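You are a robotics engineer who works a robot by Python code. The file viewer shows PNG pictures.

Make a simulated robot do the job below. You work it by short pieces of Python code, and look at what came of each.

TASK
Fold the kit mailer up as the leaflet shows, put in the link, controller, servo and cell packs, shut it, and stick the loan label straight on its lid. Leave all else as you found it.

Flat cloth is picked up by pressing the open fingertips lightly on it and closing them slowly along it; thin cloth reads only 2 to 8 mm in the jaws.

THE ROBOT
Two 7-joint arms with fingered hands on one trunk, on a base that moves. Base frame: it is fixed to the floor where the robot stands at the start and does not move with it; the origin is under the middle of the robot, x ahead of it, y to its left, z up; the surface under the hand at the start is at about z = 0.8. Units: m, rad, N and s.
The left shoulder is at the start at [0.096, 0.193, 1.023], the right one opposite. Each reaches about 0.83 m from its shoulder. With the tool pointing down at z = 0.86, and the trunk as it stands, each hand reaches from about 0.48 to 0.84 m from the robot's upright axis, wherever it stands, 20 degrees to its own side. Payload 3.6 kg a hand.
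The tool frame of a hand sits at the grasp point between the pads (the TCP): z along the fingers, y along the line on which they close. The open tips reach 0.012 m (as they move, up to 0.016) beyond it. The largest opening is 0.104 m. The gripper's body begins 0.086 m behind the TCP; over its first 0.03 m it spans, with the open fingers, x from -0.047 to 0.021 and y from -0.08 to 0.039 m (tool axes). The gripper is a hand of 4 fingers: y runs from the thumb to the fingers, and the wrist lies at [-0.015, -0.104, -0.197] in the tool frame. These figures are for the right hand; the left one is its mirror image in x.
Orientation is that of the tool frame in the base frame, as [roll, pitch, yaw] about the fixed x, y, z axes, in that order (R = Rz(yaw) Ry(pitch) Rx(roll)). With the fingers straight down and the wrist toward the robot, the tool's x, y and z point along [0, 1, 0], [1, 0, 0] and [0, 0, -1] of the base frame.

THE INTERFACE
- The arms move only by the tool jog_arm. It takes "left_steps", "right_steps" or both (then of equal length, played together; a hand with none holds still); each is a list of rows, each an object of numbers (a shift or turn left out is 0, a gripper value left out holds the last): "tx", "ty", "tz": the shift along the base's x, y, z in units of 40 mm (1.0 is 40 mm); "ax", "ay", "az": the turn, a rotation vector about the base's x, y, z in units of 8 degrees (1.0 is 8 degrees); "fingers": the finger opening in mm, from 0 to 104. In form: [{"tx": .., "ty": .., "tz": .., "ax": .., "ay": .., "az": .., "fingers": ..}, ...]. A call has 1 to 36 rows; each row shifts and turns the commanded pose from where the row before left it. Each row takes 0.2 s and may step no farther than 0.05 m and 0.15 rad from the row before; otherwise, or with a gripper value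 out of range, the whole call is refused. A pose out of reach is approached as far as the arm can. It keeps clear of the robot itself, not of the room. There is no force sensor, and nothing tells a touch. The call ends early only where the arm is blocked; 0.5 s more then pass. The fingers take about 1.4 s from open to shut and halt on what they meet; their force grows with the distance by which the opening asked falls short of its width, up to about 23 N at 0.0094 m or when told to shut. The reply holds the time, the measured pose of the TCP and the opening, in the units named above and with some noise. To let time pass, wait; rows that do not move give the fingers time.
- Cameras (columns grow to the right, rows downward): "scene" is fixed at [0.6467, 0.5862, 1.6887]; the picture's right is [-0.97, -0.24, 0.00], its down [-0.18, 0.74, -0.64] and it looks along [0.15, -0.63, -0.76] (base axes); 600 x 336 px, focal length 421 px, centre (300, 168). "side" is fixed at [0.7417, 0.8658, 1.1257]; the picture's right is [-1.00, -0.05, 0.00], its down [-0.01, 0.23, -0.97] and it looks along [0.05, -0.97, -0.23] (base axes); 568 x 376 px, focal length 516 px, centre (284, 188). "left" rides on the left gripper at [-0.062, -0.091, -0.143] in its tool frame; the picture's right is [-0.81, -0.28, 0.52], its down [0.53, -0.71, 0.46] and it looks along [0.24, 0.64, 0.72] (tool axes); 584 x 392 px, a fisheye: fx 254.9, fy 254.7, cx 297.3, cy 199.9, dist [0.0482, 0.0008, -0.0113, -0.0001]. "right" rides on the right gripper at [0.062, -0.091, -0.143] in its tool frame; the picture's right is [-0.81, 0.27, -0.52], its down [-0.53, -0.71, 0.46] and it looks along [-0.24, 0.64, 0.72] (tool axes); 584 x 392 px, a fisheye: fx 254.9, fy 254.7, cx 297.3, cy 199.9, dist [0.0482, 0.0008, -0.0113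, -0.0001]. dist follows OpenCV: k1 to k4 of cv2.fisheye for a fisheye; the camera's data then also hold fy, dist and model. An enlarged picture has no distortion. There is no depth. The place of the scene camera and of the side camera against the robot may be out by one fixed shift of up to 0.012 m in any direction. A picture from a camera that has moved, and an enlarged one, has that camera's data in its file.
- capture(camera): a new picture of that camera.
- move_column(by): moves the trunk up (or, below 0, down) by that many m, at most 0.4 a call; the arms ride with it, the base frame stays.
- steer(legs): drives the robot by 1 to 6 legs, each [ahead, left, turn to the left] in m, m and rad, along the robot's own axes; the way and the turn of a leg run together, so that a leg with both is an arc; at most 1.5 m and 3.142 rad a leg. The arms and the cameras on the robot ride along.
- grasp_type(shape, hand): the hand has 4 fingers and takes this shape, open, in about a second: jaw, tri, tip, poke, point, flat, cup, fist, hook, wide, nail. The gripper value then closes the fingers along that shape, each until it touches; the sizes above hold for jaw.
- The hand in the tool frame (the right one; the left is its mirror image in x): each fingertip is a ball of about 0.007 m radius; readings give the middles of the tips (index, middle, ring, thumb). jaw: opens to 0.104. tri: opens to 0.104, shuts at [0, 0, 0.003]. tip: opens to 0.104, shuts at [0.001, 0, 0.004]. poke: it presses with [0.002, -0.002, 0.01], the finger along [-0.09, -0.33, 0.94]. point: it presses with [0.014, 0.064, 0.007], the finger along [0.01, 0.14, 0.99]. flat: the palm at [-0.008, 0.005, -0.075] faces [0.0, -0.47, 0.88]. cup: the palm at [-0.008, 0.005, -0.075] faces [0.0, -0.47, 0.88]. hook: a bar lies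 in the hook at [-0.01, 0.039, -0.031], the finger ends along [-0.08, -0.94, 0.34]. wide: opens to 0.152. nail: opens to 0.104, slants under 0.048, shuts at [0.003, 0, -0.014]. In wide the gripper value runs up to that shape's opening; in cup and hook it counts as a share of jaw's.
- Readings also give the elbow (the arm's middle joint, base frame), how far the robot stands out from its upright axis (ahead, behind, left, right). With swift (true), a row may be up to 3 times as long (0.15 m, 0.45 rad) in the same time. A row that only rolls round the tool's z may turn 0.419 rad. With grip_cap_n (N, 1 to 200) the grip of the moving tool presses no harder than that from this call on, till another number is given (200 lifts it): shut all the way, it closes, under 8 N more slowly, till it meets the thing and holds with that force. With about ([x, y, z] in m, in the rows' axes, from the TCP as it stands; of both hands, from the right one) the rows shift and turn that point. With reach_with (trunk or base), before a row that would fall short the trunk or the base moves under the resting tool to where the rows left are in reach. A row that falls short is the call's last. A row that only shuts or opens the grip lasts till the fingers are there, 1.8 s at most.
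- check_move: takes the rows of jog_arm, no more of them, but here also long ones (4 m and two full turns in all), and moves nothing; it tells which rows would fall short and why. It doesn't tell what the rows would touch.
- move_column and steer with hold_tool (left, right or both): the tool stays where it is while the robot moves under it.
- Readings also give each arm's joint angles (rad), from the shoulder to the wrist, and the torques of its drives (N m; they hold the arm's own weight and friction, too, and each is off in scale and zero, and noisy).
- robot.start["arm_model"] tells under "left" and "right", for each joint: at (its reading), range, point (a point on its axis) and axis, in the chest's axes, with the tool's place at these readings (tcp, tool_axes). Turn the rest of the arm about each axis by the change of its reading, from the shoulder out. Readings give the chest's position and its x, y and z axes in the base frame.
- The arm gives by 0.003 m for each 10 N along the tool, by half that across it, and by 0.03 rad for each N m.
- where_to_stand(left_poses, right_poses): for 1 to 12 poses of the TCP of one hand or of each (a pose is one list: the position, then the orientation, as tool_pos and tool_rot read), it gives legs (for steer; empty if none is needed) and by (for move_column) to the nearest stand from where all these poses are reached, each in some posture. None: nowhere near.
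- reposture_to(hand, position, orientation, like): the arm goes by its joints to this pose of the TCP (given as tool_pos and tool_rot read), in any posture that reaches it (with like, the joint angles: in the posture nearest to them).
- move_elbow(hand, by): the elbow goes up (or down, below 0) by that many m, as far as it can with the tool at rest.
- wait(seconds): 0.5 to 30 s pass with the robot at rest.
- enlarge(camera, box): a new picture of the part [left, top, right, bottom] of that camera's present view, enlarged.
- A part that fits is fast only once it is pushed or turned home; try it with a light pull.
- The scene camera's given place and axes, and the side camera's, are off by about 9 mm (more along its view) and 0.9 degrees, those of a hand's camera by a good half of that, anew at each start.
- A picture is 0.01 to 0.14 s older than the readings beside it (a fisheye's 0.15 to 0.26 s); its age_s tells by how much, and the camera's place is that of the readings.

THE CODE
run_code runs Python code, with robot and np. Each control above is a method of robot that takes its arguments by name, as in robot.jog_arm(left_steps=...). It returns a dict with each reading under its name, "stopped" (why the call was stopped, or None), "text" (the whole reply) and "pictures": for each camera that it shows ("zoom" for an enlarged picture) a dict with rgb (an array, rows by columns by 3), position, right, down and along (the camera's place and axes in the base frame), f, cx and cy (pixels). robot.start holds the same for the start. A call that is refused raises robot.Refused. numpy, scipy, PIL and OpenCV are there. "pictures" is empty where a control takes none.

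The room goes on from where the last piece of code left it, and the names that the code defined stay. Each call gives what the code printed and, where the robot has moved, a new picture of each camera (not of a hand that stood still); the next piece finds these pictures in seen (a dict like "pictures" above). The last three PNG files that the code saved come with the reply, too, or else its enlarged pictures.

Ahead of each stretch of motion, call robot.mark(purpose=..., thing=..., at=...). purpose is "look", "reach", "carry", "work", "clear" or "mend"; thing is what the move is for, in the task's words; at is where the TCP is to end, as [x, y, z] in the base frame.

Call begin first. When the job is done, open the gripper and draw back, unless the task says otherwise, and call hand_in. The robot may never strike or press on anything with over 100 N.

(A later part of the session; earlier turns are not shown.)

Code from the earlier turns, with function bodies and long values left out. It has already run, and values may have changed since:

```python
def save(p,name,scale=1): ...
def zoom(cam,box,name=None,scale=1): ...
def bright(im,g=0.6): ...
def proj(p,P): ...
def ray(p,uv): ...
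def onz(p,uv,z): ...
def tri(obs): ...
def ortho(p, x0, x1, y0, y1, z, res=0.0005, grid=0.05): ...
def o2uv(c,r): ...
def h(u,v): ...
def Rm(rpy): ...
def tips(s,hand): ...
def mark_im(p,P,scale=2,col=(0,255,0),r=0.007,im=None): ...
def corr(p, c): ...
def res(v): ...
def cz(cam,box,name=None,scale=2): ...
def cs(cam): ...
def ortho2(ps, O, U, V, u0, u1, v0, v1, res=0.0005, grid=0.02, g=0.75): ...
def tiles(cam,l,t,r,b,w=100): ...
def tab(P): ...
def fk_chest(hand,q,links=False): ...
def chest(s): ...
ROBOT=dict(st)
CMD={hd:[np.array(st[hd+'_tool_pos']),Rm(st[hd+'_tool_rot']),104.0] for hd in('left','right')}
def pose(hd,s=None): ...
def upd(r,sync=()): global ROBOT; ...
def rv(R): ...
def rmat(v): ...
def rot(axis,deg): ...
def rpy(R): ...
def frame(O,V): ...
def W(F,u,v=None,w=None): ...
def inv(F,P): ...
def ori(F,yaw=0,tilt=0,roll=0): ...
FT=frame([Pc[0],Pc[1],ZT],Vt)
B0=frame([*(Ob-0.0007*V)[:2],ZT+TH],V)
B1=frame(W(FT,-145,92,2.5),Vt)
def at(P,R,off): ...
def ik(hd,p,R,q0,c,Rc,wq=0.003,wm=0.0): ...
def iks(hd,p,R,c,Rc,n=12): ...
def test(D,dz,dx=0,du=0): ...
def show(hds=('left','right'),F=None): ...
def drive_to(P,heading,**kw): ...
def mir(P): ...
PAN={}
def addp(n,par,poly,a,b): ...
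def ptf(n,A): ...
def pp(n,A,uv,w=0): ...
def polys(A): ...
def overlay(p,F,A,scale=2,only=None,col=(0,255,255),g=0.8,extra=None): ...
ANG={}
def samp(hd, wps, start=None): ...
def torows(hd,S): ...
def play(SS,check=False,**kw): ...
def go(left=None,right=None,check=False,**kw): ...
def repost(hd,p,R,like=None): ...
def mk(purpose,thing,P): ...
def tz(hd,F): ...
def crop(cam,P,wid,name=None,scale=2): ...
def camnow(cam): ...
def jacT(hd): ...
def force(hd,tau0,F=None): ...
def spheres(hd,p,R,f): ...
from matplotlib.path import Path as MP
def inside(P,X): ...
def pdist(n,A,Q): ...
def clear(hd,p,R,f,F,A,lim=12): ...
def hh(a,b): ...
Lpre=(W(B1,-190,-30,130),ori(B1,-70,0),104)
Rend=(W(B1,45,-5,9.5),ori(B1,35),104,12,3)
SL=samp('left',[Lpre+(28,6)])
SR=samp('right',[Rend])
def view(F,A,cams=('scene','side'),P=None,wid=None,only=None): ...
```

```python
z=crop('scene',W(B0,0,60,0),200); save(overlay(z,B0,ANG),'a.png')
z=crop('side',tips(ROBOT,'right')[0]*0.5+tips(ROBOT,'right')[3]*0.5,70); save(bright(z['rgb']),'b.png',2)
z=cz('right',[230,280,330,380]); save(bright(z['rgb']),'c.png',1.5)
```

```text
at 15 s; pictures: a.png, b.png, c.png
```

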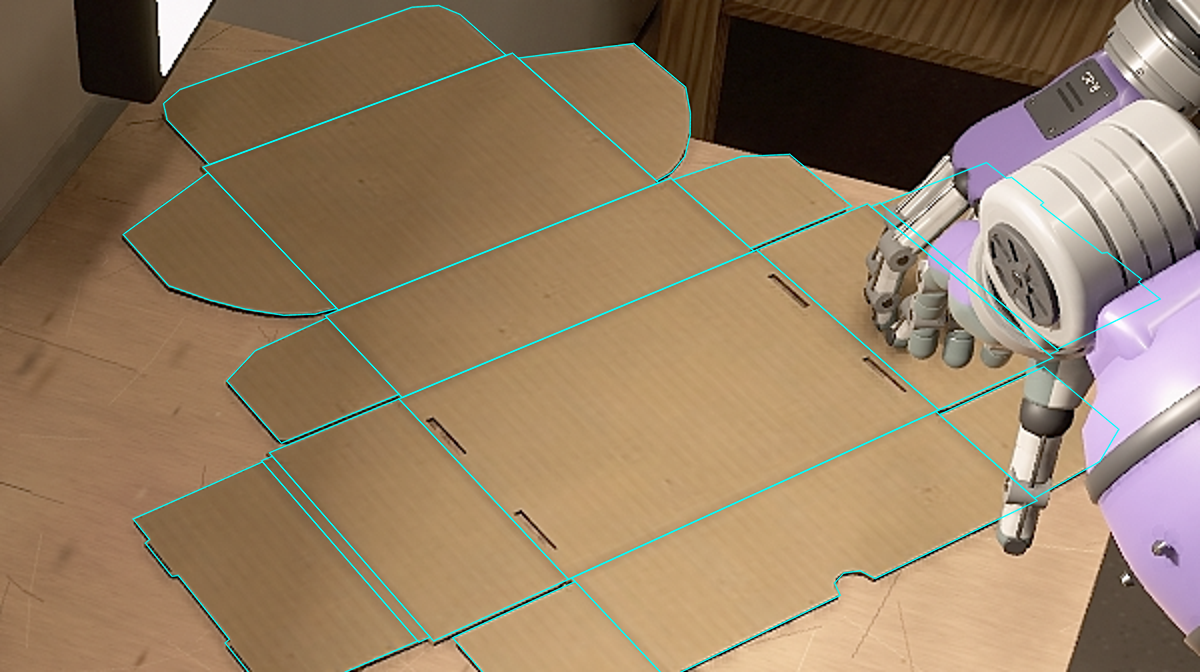

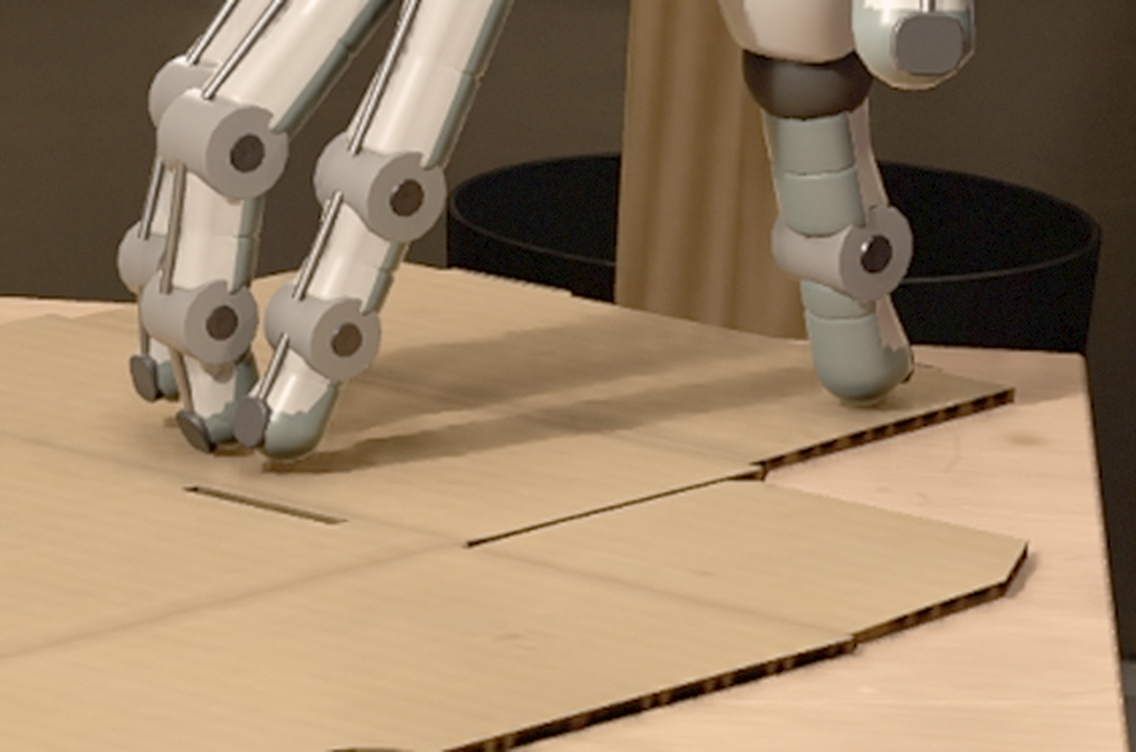

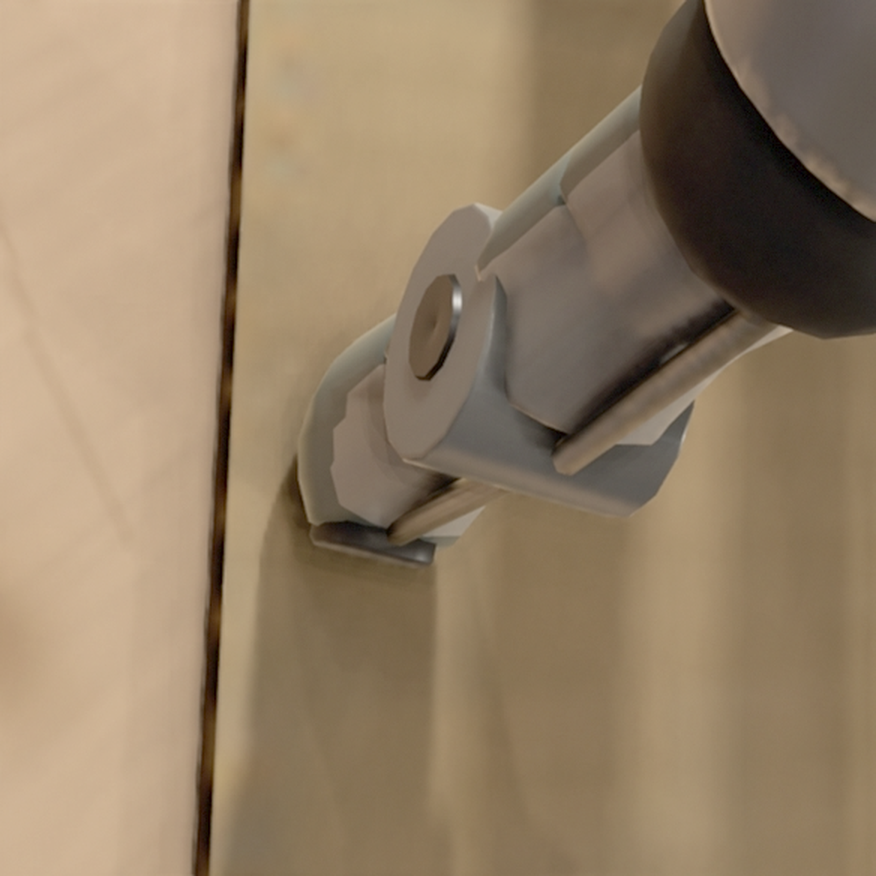

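```python
def shape(s,hd):
    r=upd(robot.grasp_type(shape=s,hand=hd)); CMD[hd][2]={'wide':152.}.get(s,104.); return r
Rh=ori(B0,70,-1); Ph=W(B0,42,12,9)
mk('reach','kit mailer front wall',W(B0,-45,-150,20))
shape('nail','left'); print(ROBOT['left_fingertips'],ROBOT['left_grip_width'])
Rl=ori(B0,0,15)
WL=[(W(B0,-45,-160,35),Rl,36,25,6)]
WR=[(CMD['right'][0]+[0,0,0.02],None,None,20),(W(B0,42,12,28),Rh,None,30,6),(Ph,Rh,None,8)]
SL=samp('left',WL); SR=samp('right',WR)
print([hh(SL[min(i,len(SL)-1)],SR[min(i,len(SR)-1)]) for i in range(max(len(SL),len(SR)))])
go(left=WL,right=WR,check=True)
```

```text
[[0.0005, 0.0574, 0.0019], [0.0086, -0.0024, -0.0421], [0.0241, -0.0073, -0.0519], [0.0, -0.0592, 0.0022]] 0.0977
['idx/idx:144', 'idx/idx:139', 'idx/idx:136', 'idx/idx:134', 'mid/idx:133', 'mid/idx:133', 'mid/idx:134', 'mid/idx:134', 'idx/cam:134', 'idx/cam:132']
left 10 rows: every row is in reach
left fingertips at the last pose, as now bent (base frame): [[0.669, -0.324, 0.847], [0.625, -0.267, 0.875], [0.631, -0.252, 0.882], [0.588, -0.244, 0.817]]
right 10 rows: every row is in reach
right fingertips at the last pose, as now bent (base frame): [[0.74, -0.437, 0.805], [0.749, -0.452, 0.804], [0.756, -0.467, 0.808], [0.637, -0.493, 0.808]]
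at 16 s; pictures: scene, left, side
```

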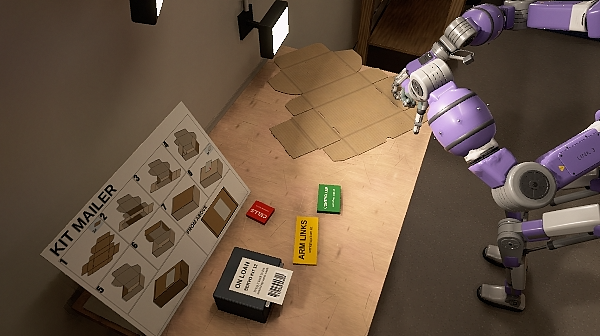

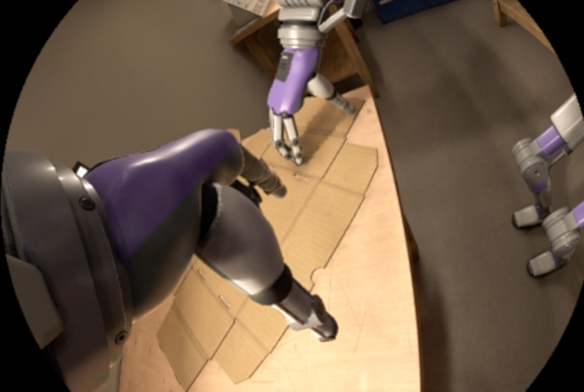

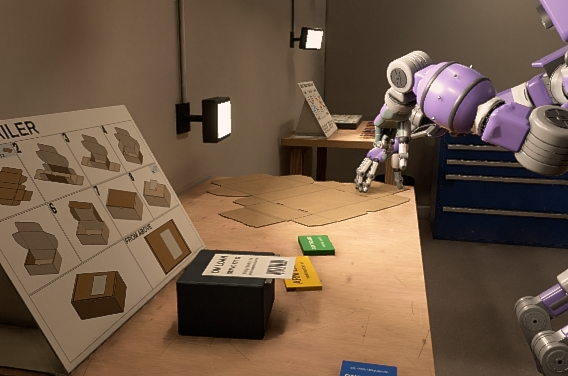

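```python
go(left=WL,right=WR); show(F=B0); print(ROBOT['left_fingertips']); print(tz('left',B0),tz('right',B0))
TL=tips(ROBOT,'left')
z=crop('side',TL[0]*0.5+TL[3]*0.5+[0,0,0.01],90); save(mark_im(z,TL),'a.png')
pl=camnow('left'); uv=proj(pl,TL[0]*.5+TL[3]*.5); z=cz('left',[uv[0]-60,uv[1]-60,uv[0]+60,uv[1]+60]); save(mark_im(z,TL),'b.png')
```

```text
left pos [ -43.5 -160.2   31.9] err [ 1.5 -0.2 -3.1] rerr [ 0.2  0.2 -0.2] grip 0.0358 q [ 1.26  0.95 -0.7   1.72  1.25 -0.83 -0.16] elb [  -3. -592.  161.]
right pos [40.9 11.9 15. ] err [-1.1 -0.1  6. ] rerr [0.6 0.8 0.2] grip 0.1035 q [ 1.8   0.11 -1.16  0.94  0.97 -1.01  0.17] elb [423. -94. 204.]
[[-0.0014, 0.0246, -0.0143], [0.0086, -0.0043, -0.0465], [0.025, -0.0079, -0.0552], [-0.0017, -0.0266, -0.0152]]
[[ -41.9 -140.2   52.1]
 [ -52.  -176.5   75.7]
 [ -68.4 -182.2   83.2]
 [ -41.9 -189.9   39.6]] [[-16.   25.1  11.4]
 [ -9.8  41.7  10.9]
 [ -5.   58.8  15.4]
 [ 97.9  -8.2  12.7]]
at 21 s; pictures: scene, right, left, side, a.png, b.png
```

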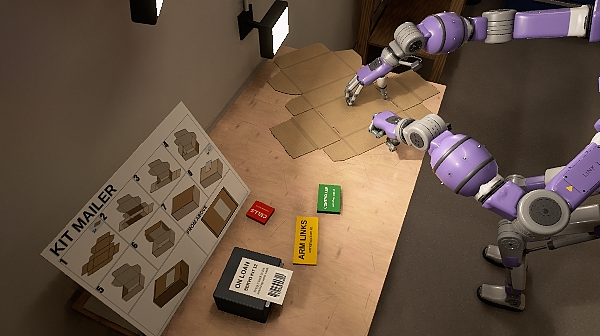

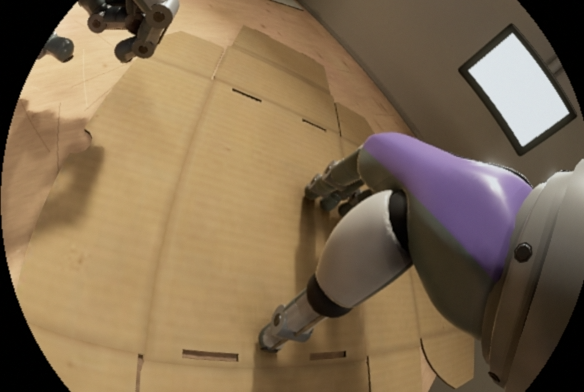

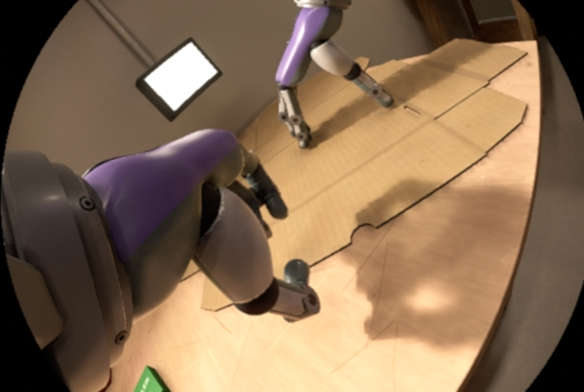

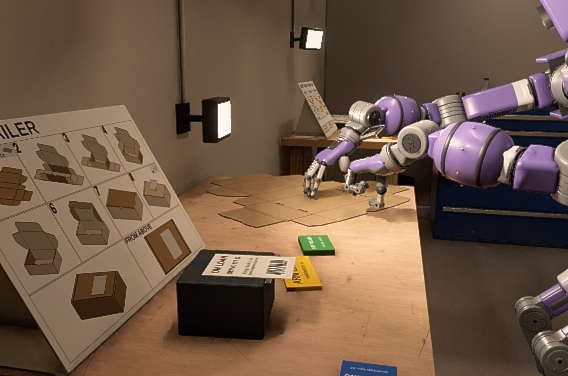

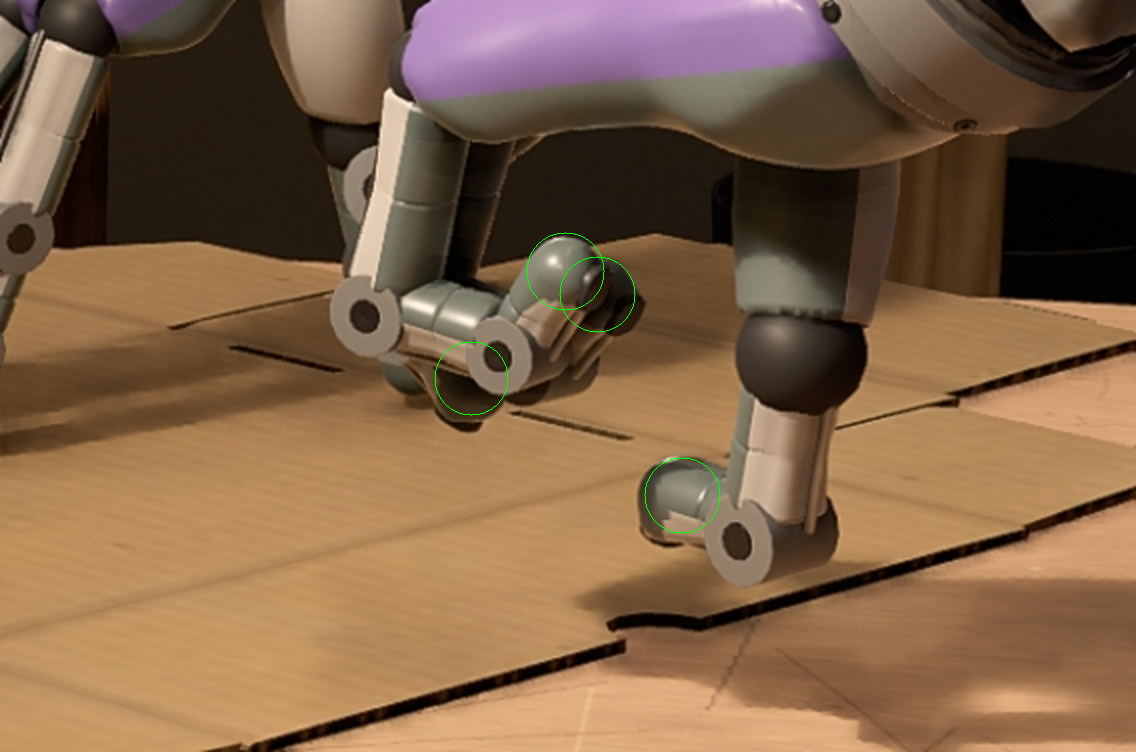

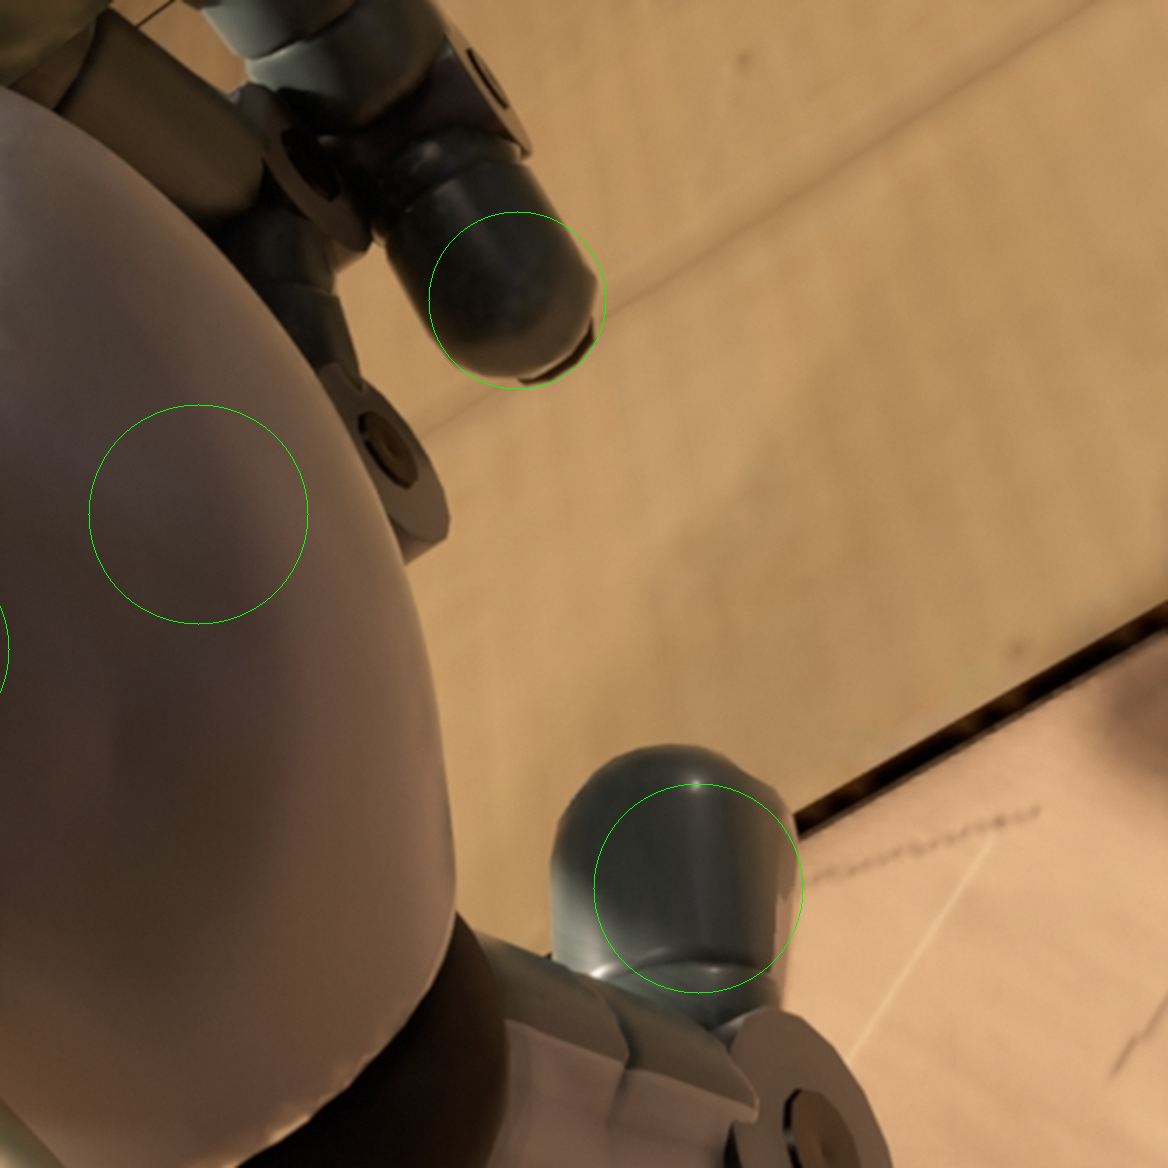

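```python
z=cz('right',[30,10,100,80]); save(bright(mark_im(z,TL)),'a.png')
z=crop('side',TL[3],40); save(bright(z['rgb']),'b.png',2)
```

```text
at 21 s; pictures: a.png, b.png
```

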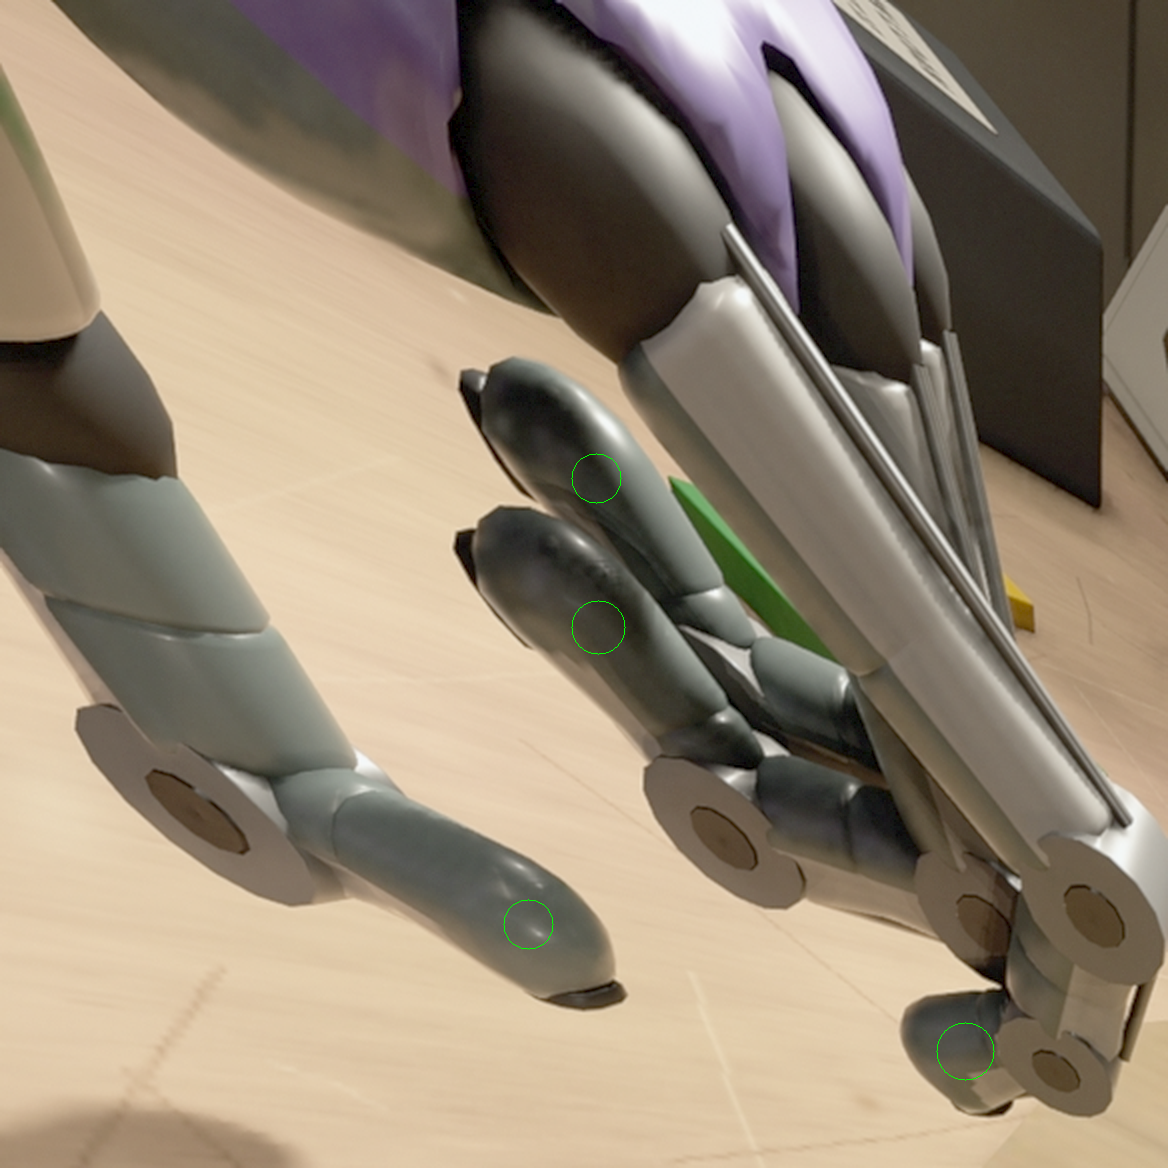

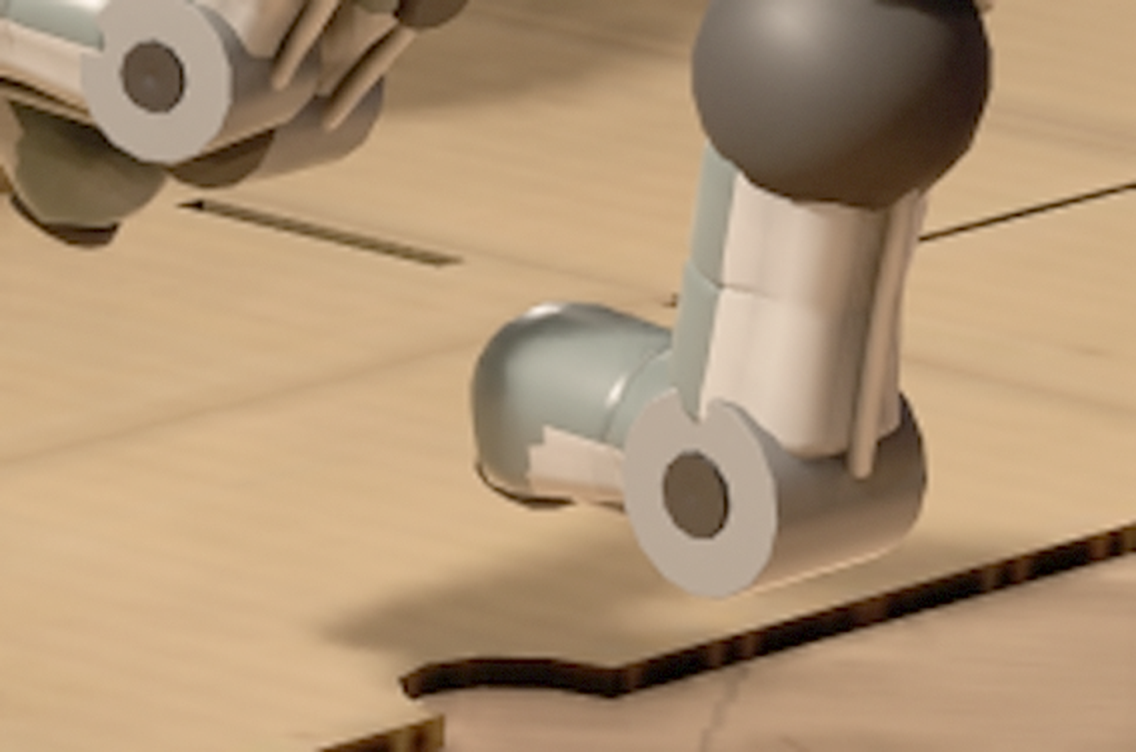

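```python
NTH=[-1.7,-26.6,-15.2]
Rl=ori(B0,0,4)
mk('reach','kit mailer front wall',at(W(B0,-45,-171,8),Rl,NTH))
tau0=np.array(ROBOT['left_joint torques'])
go(left=[(at(W(B0,-45,-171,17),Rl,NTH),Rl,36,15,5),(at(W(B0,-45,-171,8),Rl,NTH),Rl,36,5)],right=[(W(B0,42,12,10),ori(B0,70,1.2))])
show(F=B0); print(ROBOT['left_fingertips']); print(tz('left',B0),tz('right',B0),force('left',tau0,B0))
def near(cam,P,wid,name,m=None,g=0.75):
    z=crop(cam,P,wid); z2=dict(z); z2['rgb']=bright(z['rgb'],g)
    save(mark_im(z2,m if m is not None else [],2 if cam in('scene','side') else 1.5*0+2),name); return z
near('side',tips(ROBOT,'left')[3],60,'a.png'); near('left',tips(ROBOT,'left')[3],90,'b.png');
```

```text
left pos [ -47.  -143.7   -5.5] err [-0.3 -0.3 -0.2] rerr [ 0.2 -0.2  0. ] grip 0.0361 q [ 1.39  0.81 -0.79  1.54  1.18 -1.01 -0.16] elb [   2. -542.  158.]
right pos [41.6  9.9 12.4] err [-0.4 -2.1  2.4] rerr [0.1 0.1 0.3] grip 0.0976 q [ 1.8   0.14 -1.2   0.98  0.98 -0.97  0.21] elb [429. -88. 200.]
[[-0.0014, 0.0246, -0.0143], [0.0086, -0.0043, -0.0465], [0.025, -0.0079, -0.0552], [-0.0017, -0.0266, -0.0152]]
[[ -45.6 -120.2   10.6]
 [ -55.7 -151.4   40.5]
 [ -72.1 -155.7   48.9]
 [ -45.3 -171.4    7.7]] [[-15.4  22.9  10.3]
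 [-12.8  40.3   9.9]
 [ -4.4  56.7  14.1]
 [ 98.5 -11.5  10.2]] [ 1.2  0.9 -1.4]
Traceback (most recent call last):
  File "code27", line 11, in <module>
    near('side',tips(ROBOT,'left')[3],60,'a.png'); near('left',tips(ROBOT,'left')[3],90,'b.png');
                                                   ~~~~^^^^^^^^^^^^^^^^^^^^^^^^^^^^^^^^^^^^^^^^^
  File "code27", line 10, in near
    save(mark_im(z2,m if m is not None else [],2 if cam in('scene','side') else 1.5*0+2),name); return z
         ~~~~~~~^^^^^^^^^^^^^^^^^^^^^^^^^^^^^^^^^^^^^^^^^^^^^^^^^^^^^^^^^^^^^^^^^^^^^^^^
  File "code7", line 7, in mark_im
    if im is None: im=np.array(Image.fromarray(p['rgb']).resize((p['rgb'].shape[1]*scale,p['rgb'].shape[0]*scale),Image.LANCZOS))
                               ~~~~~~~~~~~~~~~~~~~~~~~~~~~~~~~~^^^^^^^^^^^^^^^^^^^^^^^^^^^^^^^^^^^^^^^^^^^^^^^^^^^^^^^^^^^^^^^^^
TypeError: 'float' object cannot be interpreted as an integer
at 23 s; pictures: scene, right, left, side, a.png
```

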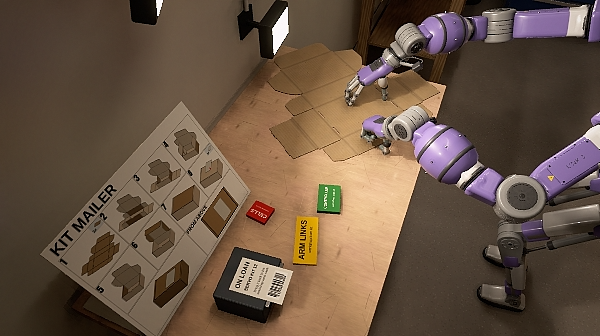

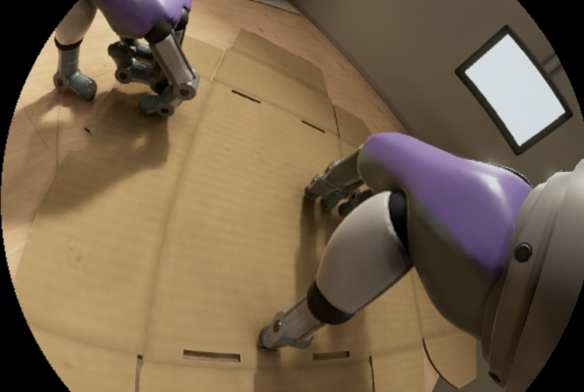

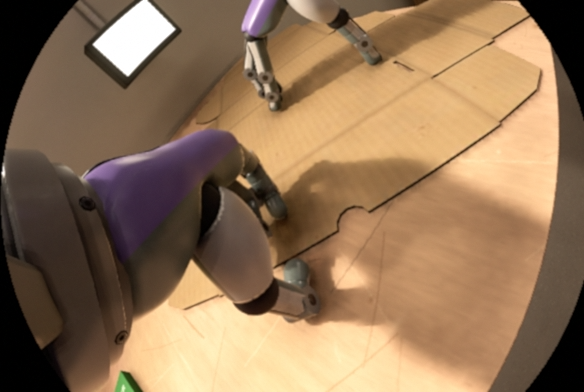

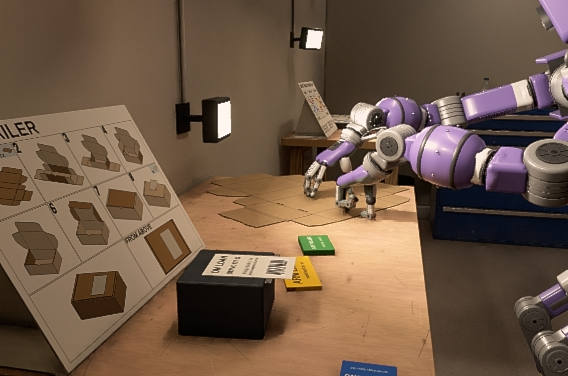

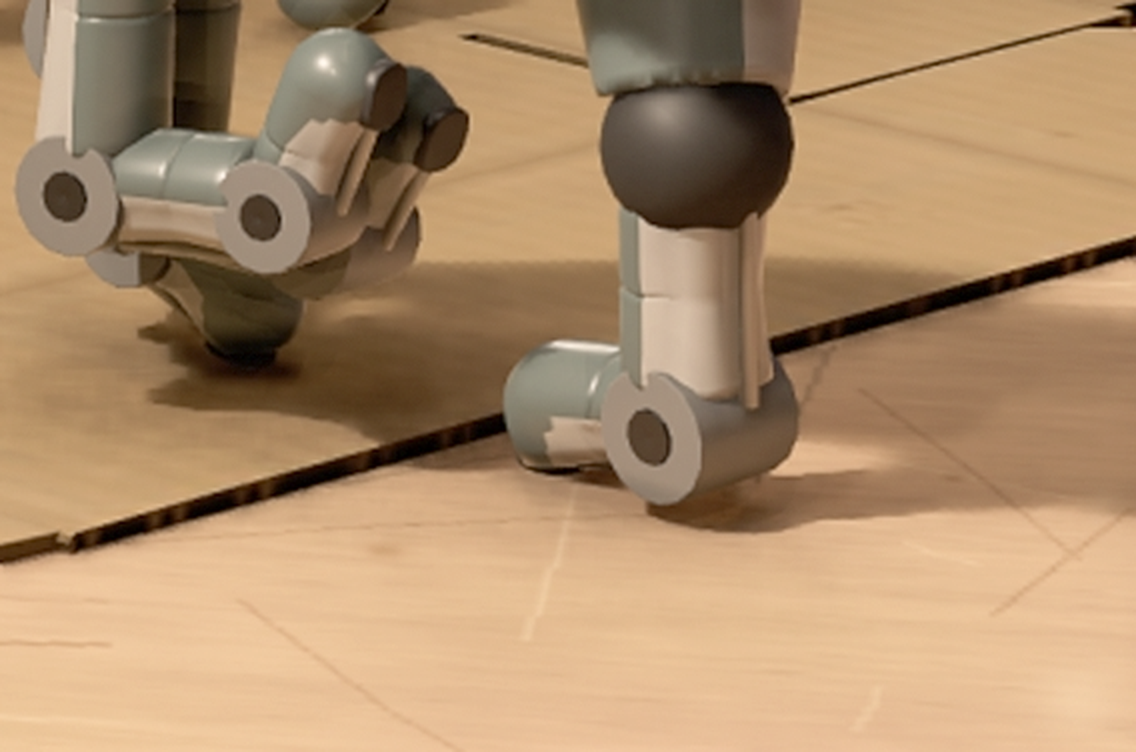

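```python
def near(cam,P,wid,name,m=None,g=0.75,sc=2):
    z=crop(cam,P,wid); z2=dict(z); z2['rgb']=bright(z['rgb'],g)
    im=mark_im(z2,m if m is not None else [],2)
    save(im,name,(sc/2) if cam in('scene','side') else 0.75); return z
mk('work','kit mailer front wall',at(W(B0,-45,-159,6.3),Rl,NTH))
go(left=[(at(W(B0,-45,-169,6.3),Rl,NTH),Rl,36,4),(at(W(B0,-45,-159,6.3),Rl,NTH),Rl,36,3)])
show(F=B0); print(ROBOT['left_fingertips']); print(tz('left',B0),force('left',tau0,B0))
near('side',tips(ROBOT,'left')[3],60,'a.png'); near('right',tips(ROBOT,'left')[3],70,'b.png');
```

```text
left pos [ -46.6 -132.8   -5.3] err [ 0.1 -1.4  1.7] rerr [ 0.2 -0.1  0. ] grip 0.0361 q [ 1.41  0.77 -0.8   1.5   1.17 -1.02 -0.17] elb [   3. -535.  153.]
right pos [42.  10.9 13. ] err [-0.  -1.1  3. ] rerr [0.2 0.3 0.3] grip 0.0949 q [ 1.8   0.14 -1.2   0.99  0.98 -0.97  0.21] elb [429. -88. 200.]
[[-0.002, 0.0262, -0.0138], [0.0086, -0.0043, -0.0465], [0.025, -0.0079, -0.0552], [-0.001, -0.0265, -0.0148]]
[[ -44.6 -107.7   10.4]
 [ -55.3 -140.5   40.7]
 [ -71.7 -144.8   49.1]
 [ -45.6 -160.3    7.5]] [ 2.   7.3 -6.8]
at 25 s; pictures: scene, left, side, a.png, b.png
```

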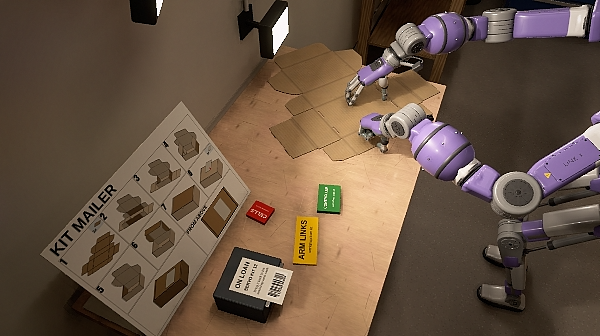

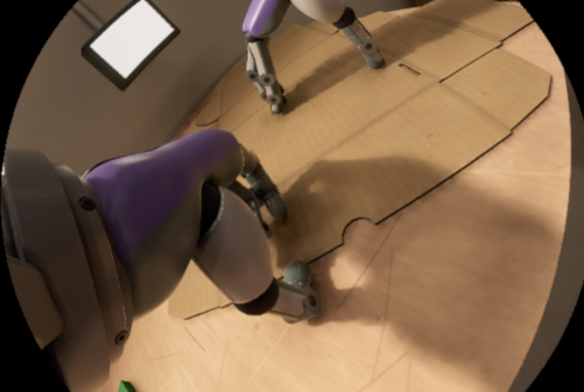

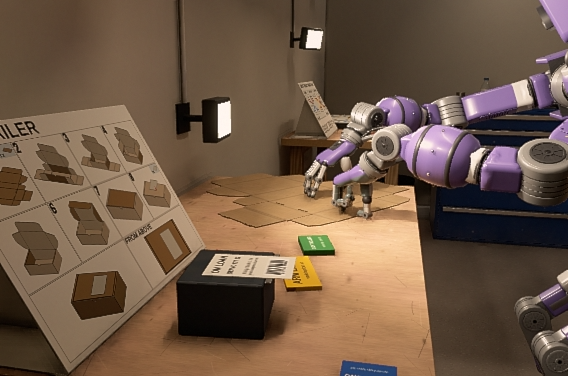

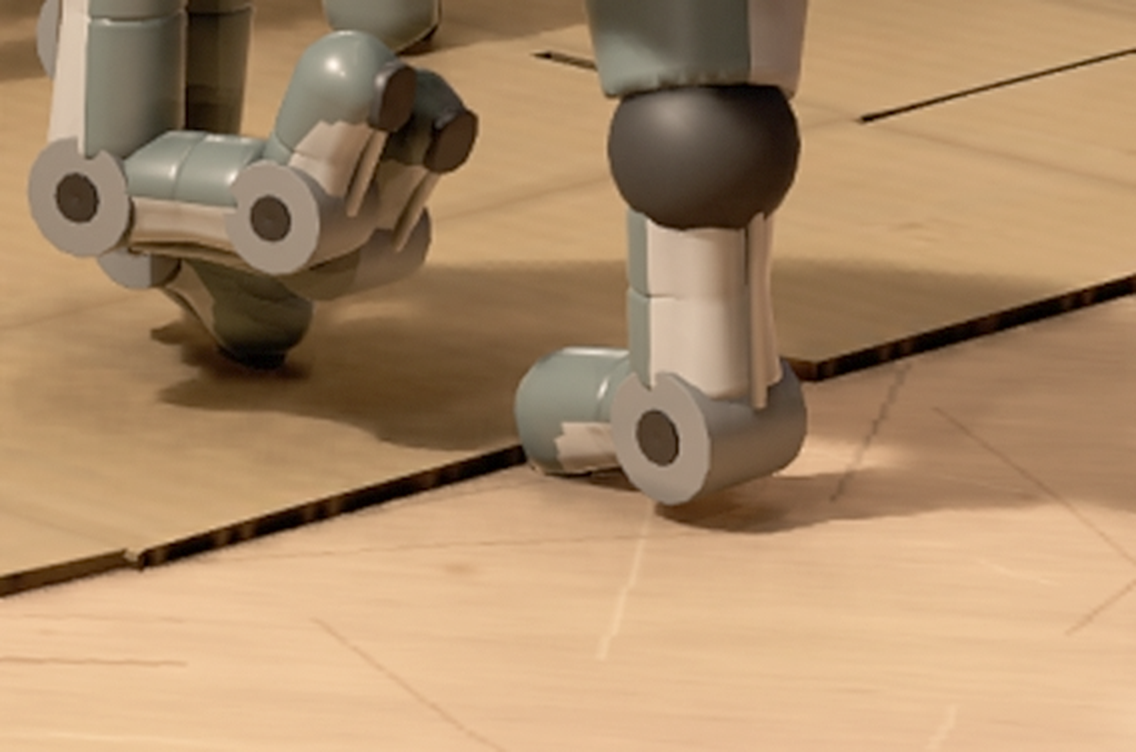

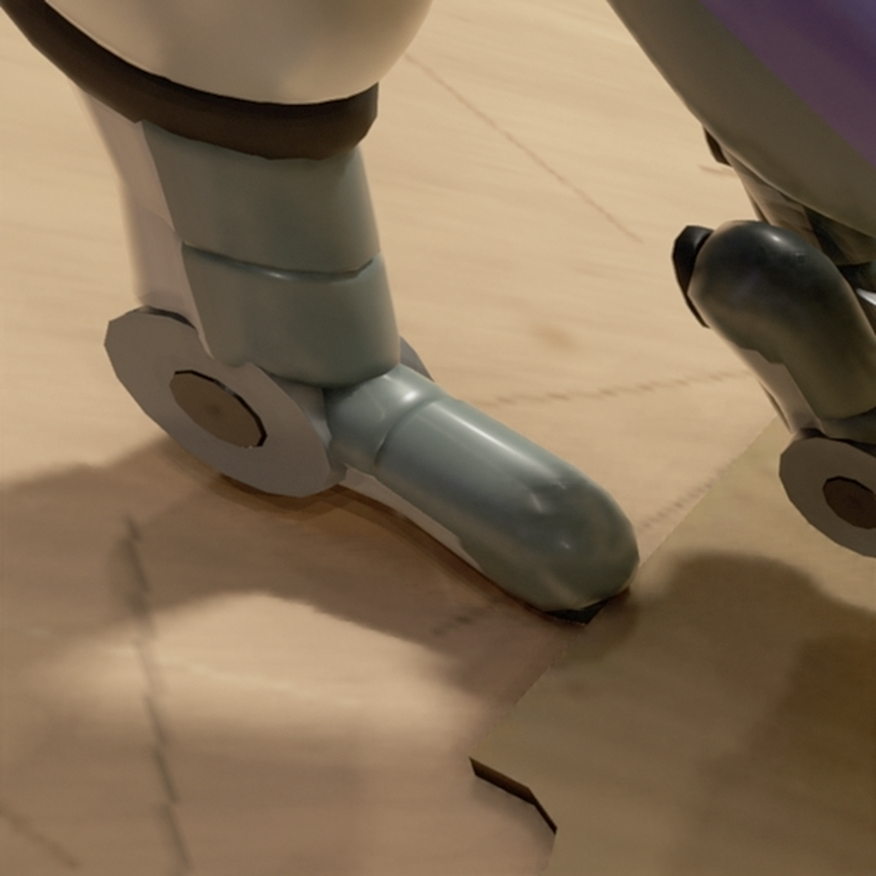

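```python
z=crop('side',W(B0,-110,-120,0),70); save(overlay(z,B0,ANG),'a.png')
z=crop('scene',W(B0,-160,-40,0),100); save(overlay(z,B0,ANG),'b.png')
z=crop('left',W(B0,-30,-155,0),100); save(overlay(z,B0,ANG,1.5),'c.png')
```

```text
at 28 s; pictures: a.png, b.png, c.png
```

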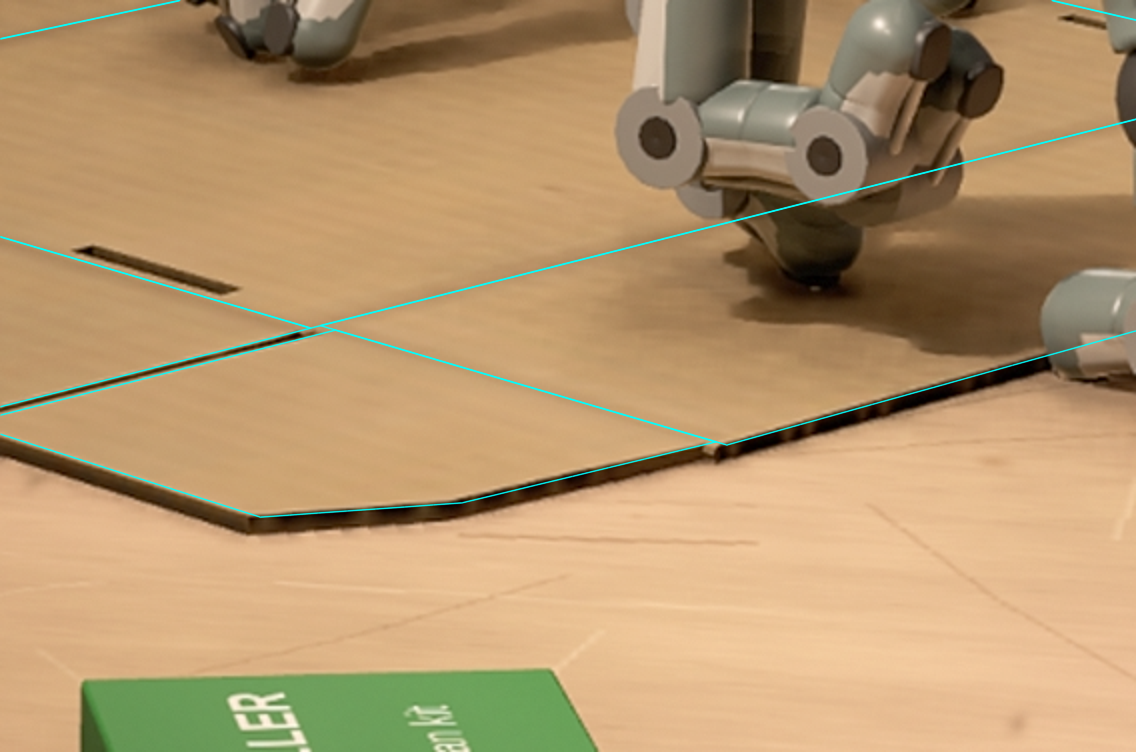

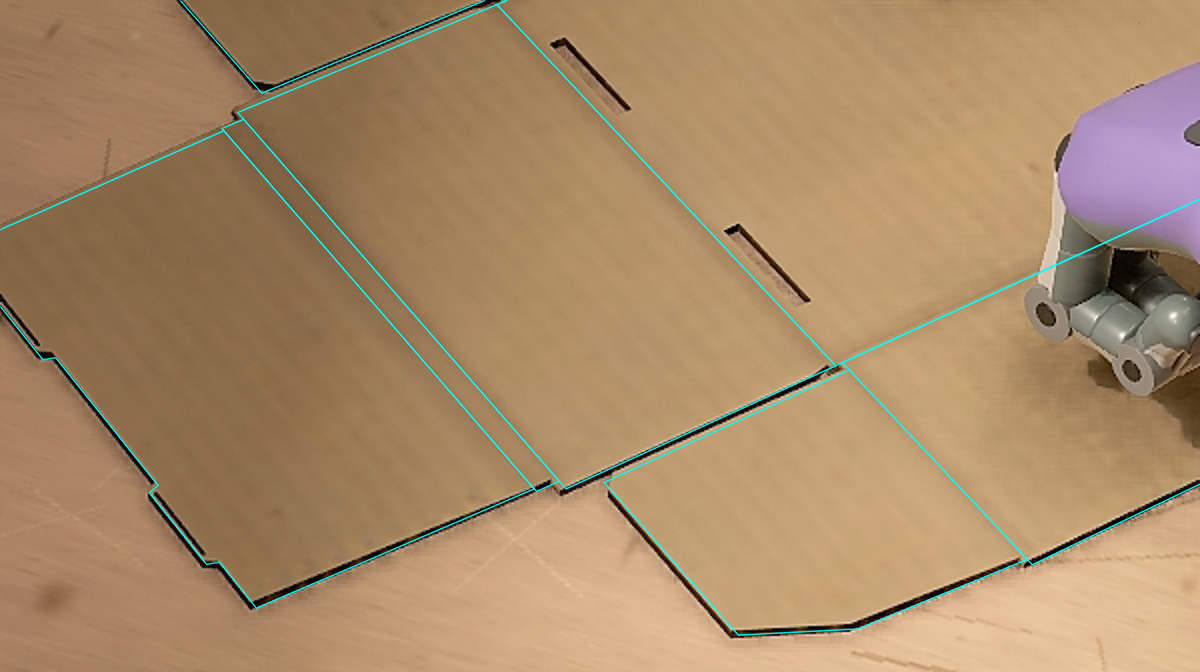

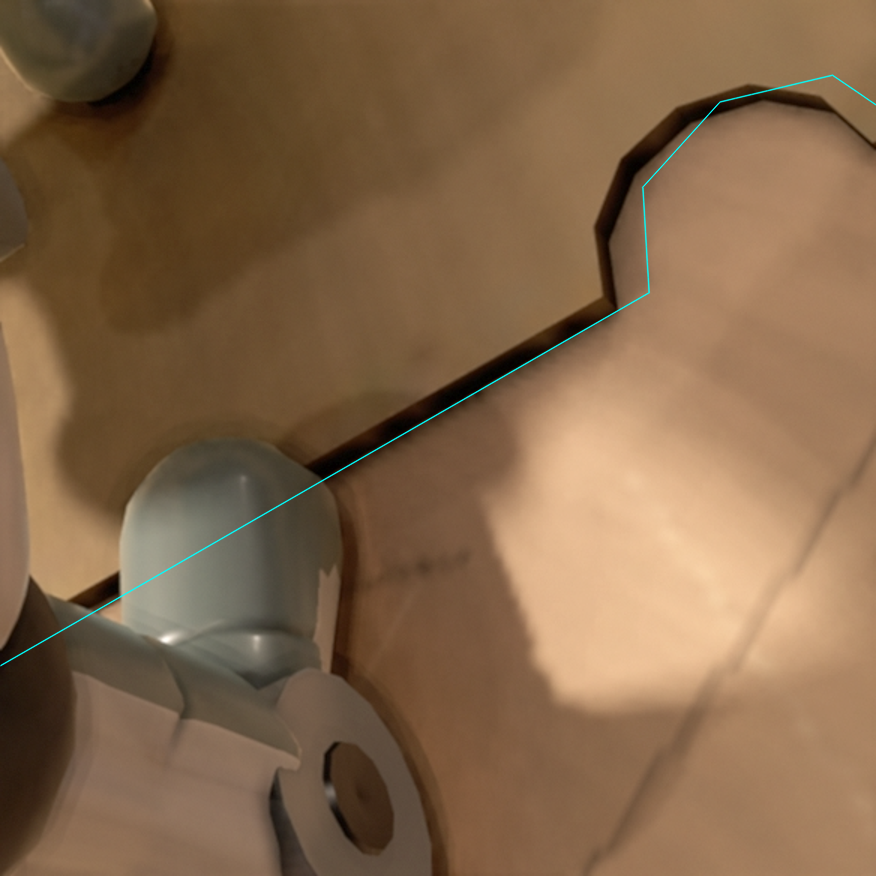

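```python
P0=CMD['left'][0].copy(); 
def arcF(a,r=78): return B0['M']@np.array([0,r*(1-np.cos(np.radians(a))),r*np.sin(np.radians(a))])/1000
mk('work','kit mailer front wall',P0+arcF(20))
go(left=[(P0+arcF(a),None,None,50) for a in(2,5,9,14,20)])
show(F=B0); print(ROBOT['left_fingertips']); print(tz('left',B0),force('left',tau0,B0))
near('side',tips(ROBOT,'left')[3],100,'a.png'); near('right',tips(ROBOT,'left')[3],70,'b.png');
```

```text
left pos [ -47.8 -127.1   19.1] err [-1.1 -0.4 -0.6] rerr [-0.1  0.1  0.1] grip 0.036 q [ 1.46  0.77 -0.79  1.51  1.17 -1.07 -0.14] elb [  -1. -526.  164.]
right pos [41.5 11.2 12.7] err [-0.5 -0.8  2.7] rerr [0.  0.1 0.1] grip 0.0946 q [ 1.8   0.14 -1.2   0.98  0.98 -0.98  0.21] elb [426. -84. 202.]
[[-0.0017, 0.0254, -0.0144], [0.0086, -0.0043, -0.0465], [0.025, -0.0079, -0.0552], [-0.0025, -0.0262, -0.0149]]
[[ -46.1 -102.7   35.2]
 [ -56.3 -134.5   65.2]
 [ -72.6 -138.8   73.7]
 [ -45.2 -154.2   32.2]] [1.7 2.  0.4]
at 31 s; pictures: scene, left, side, a.png, b.png
```

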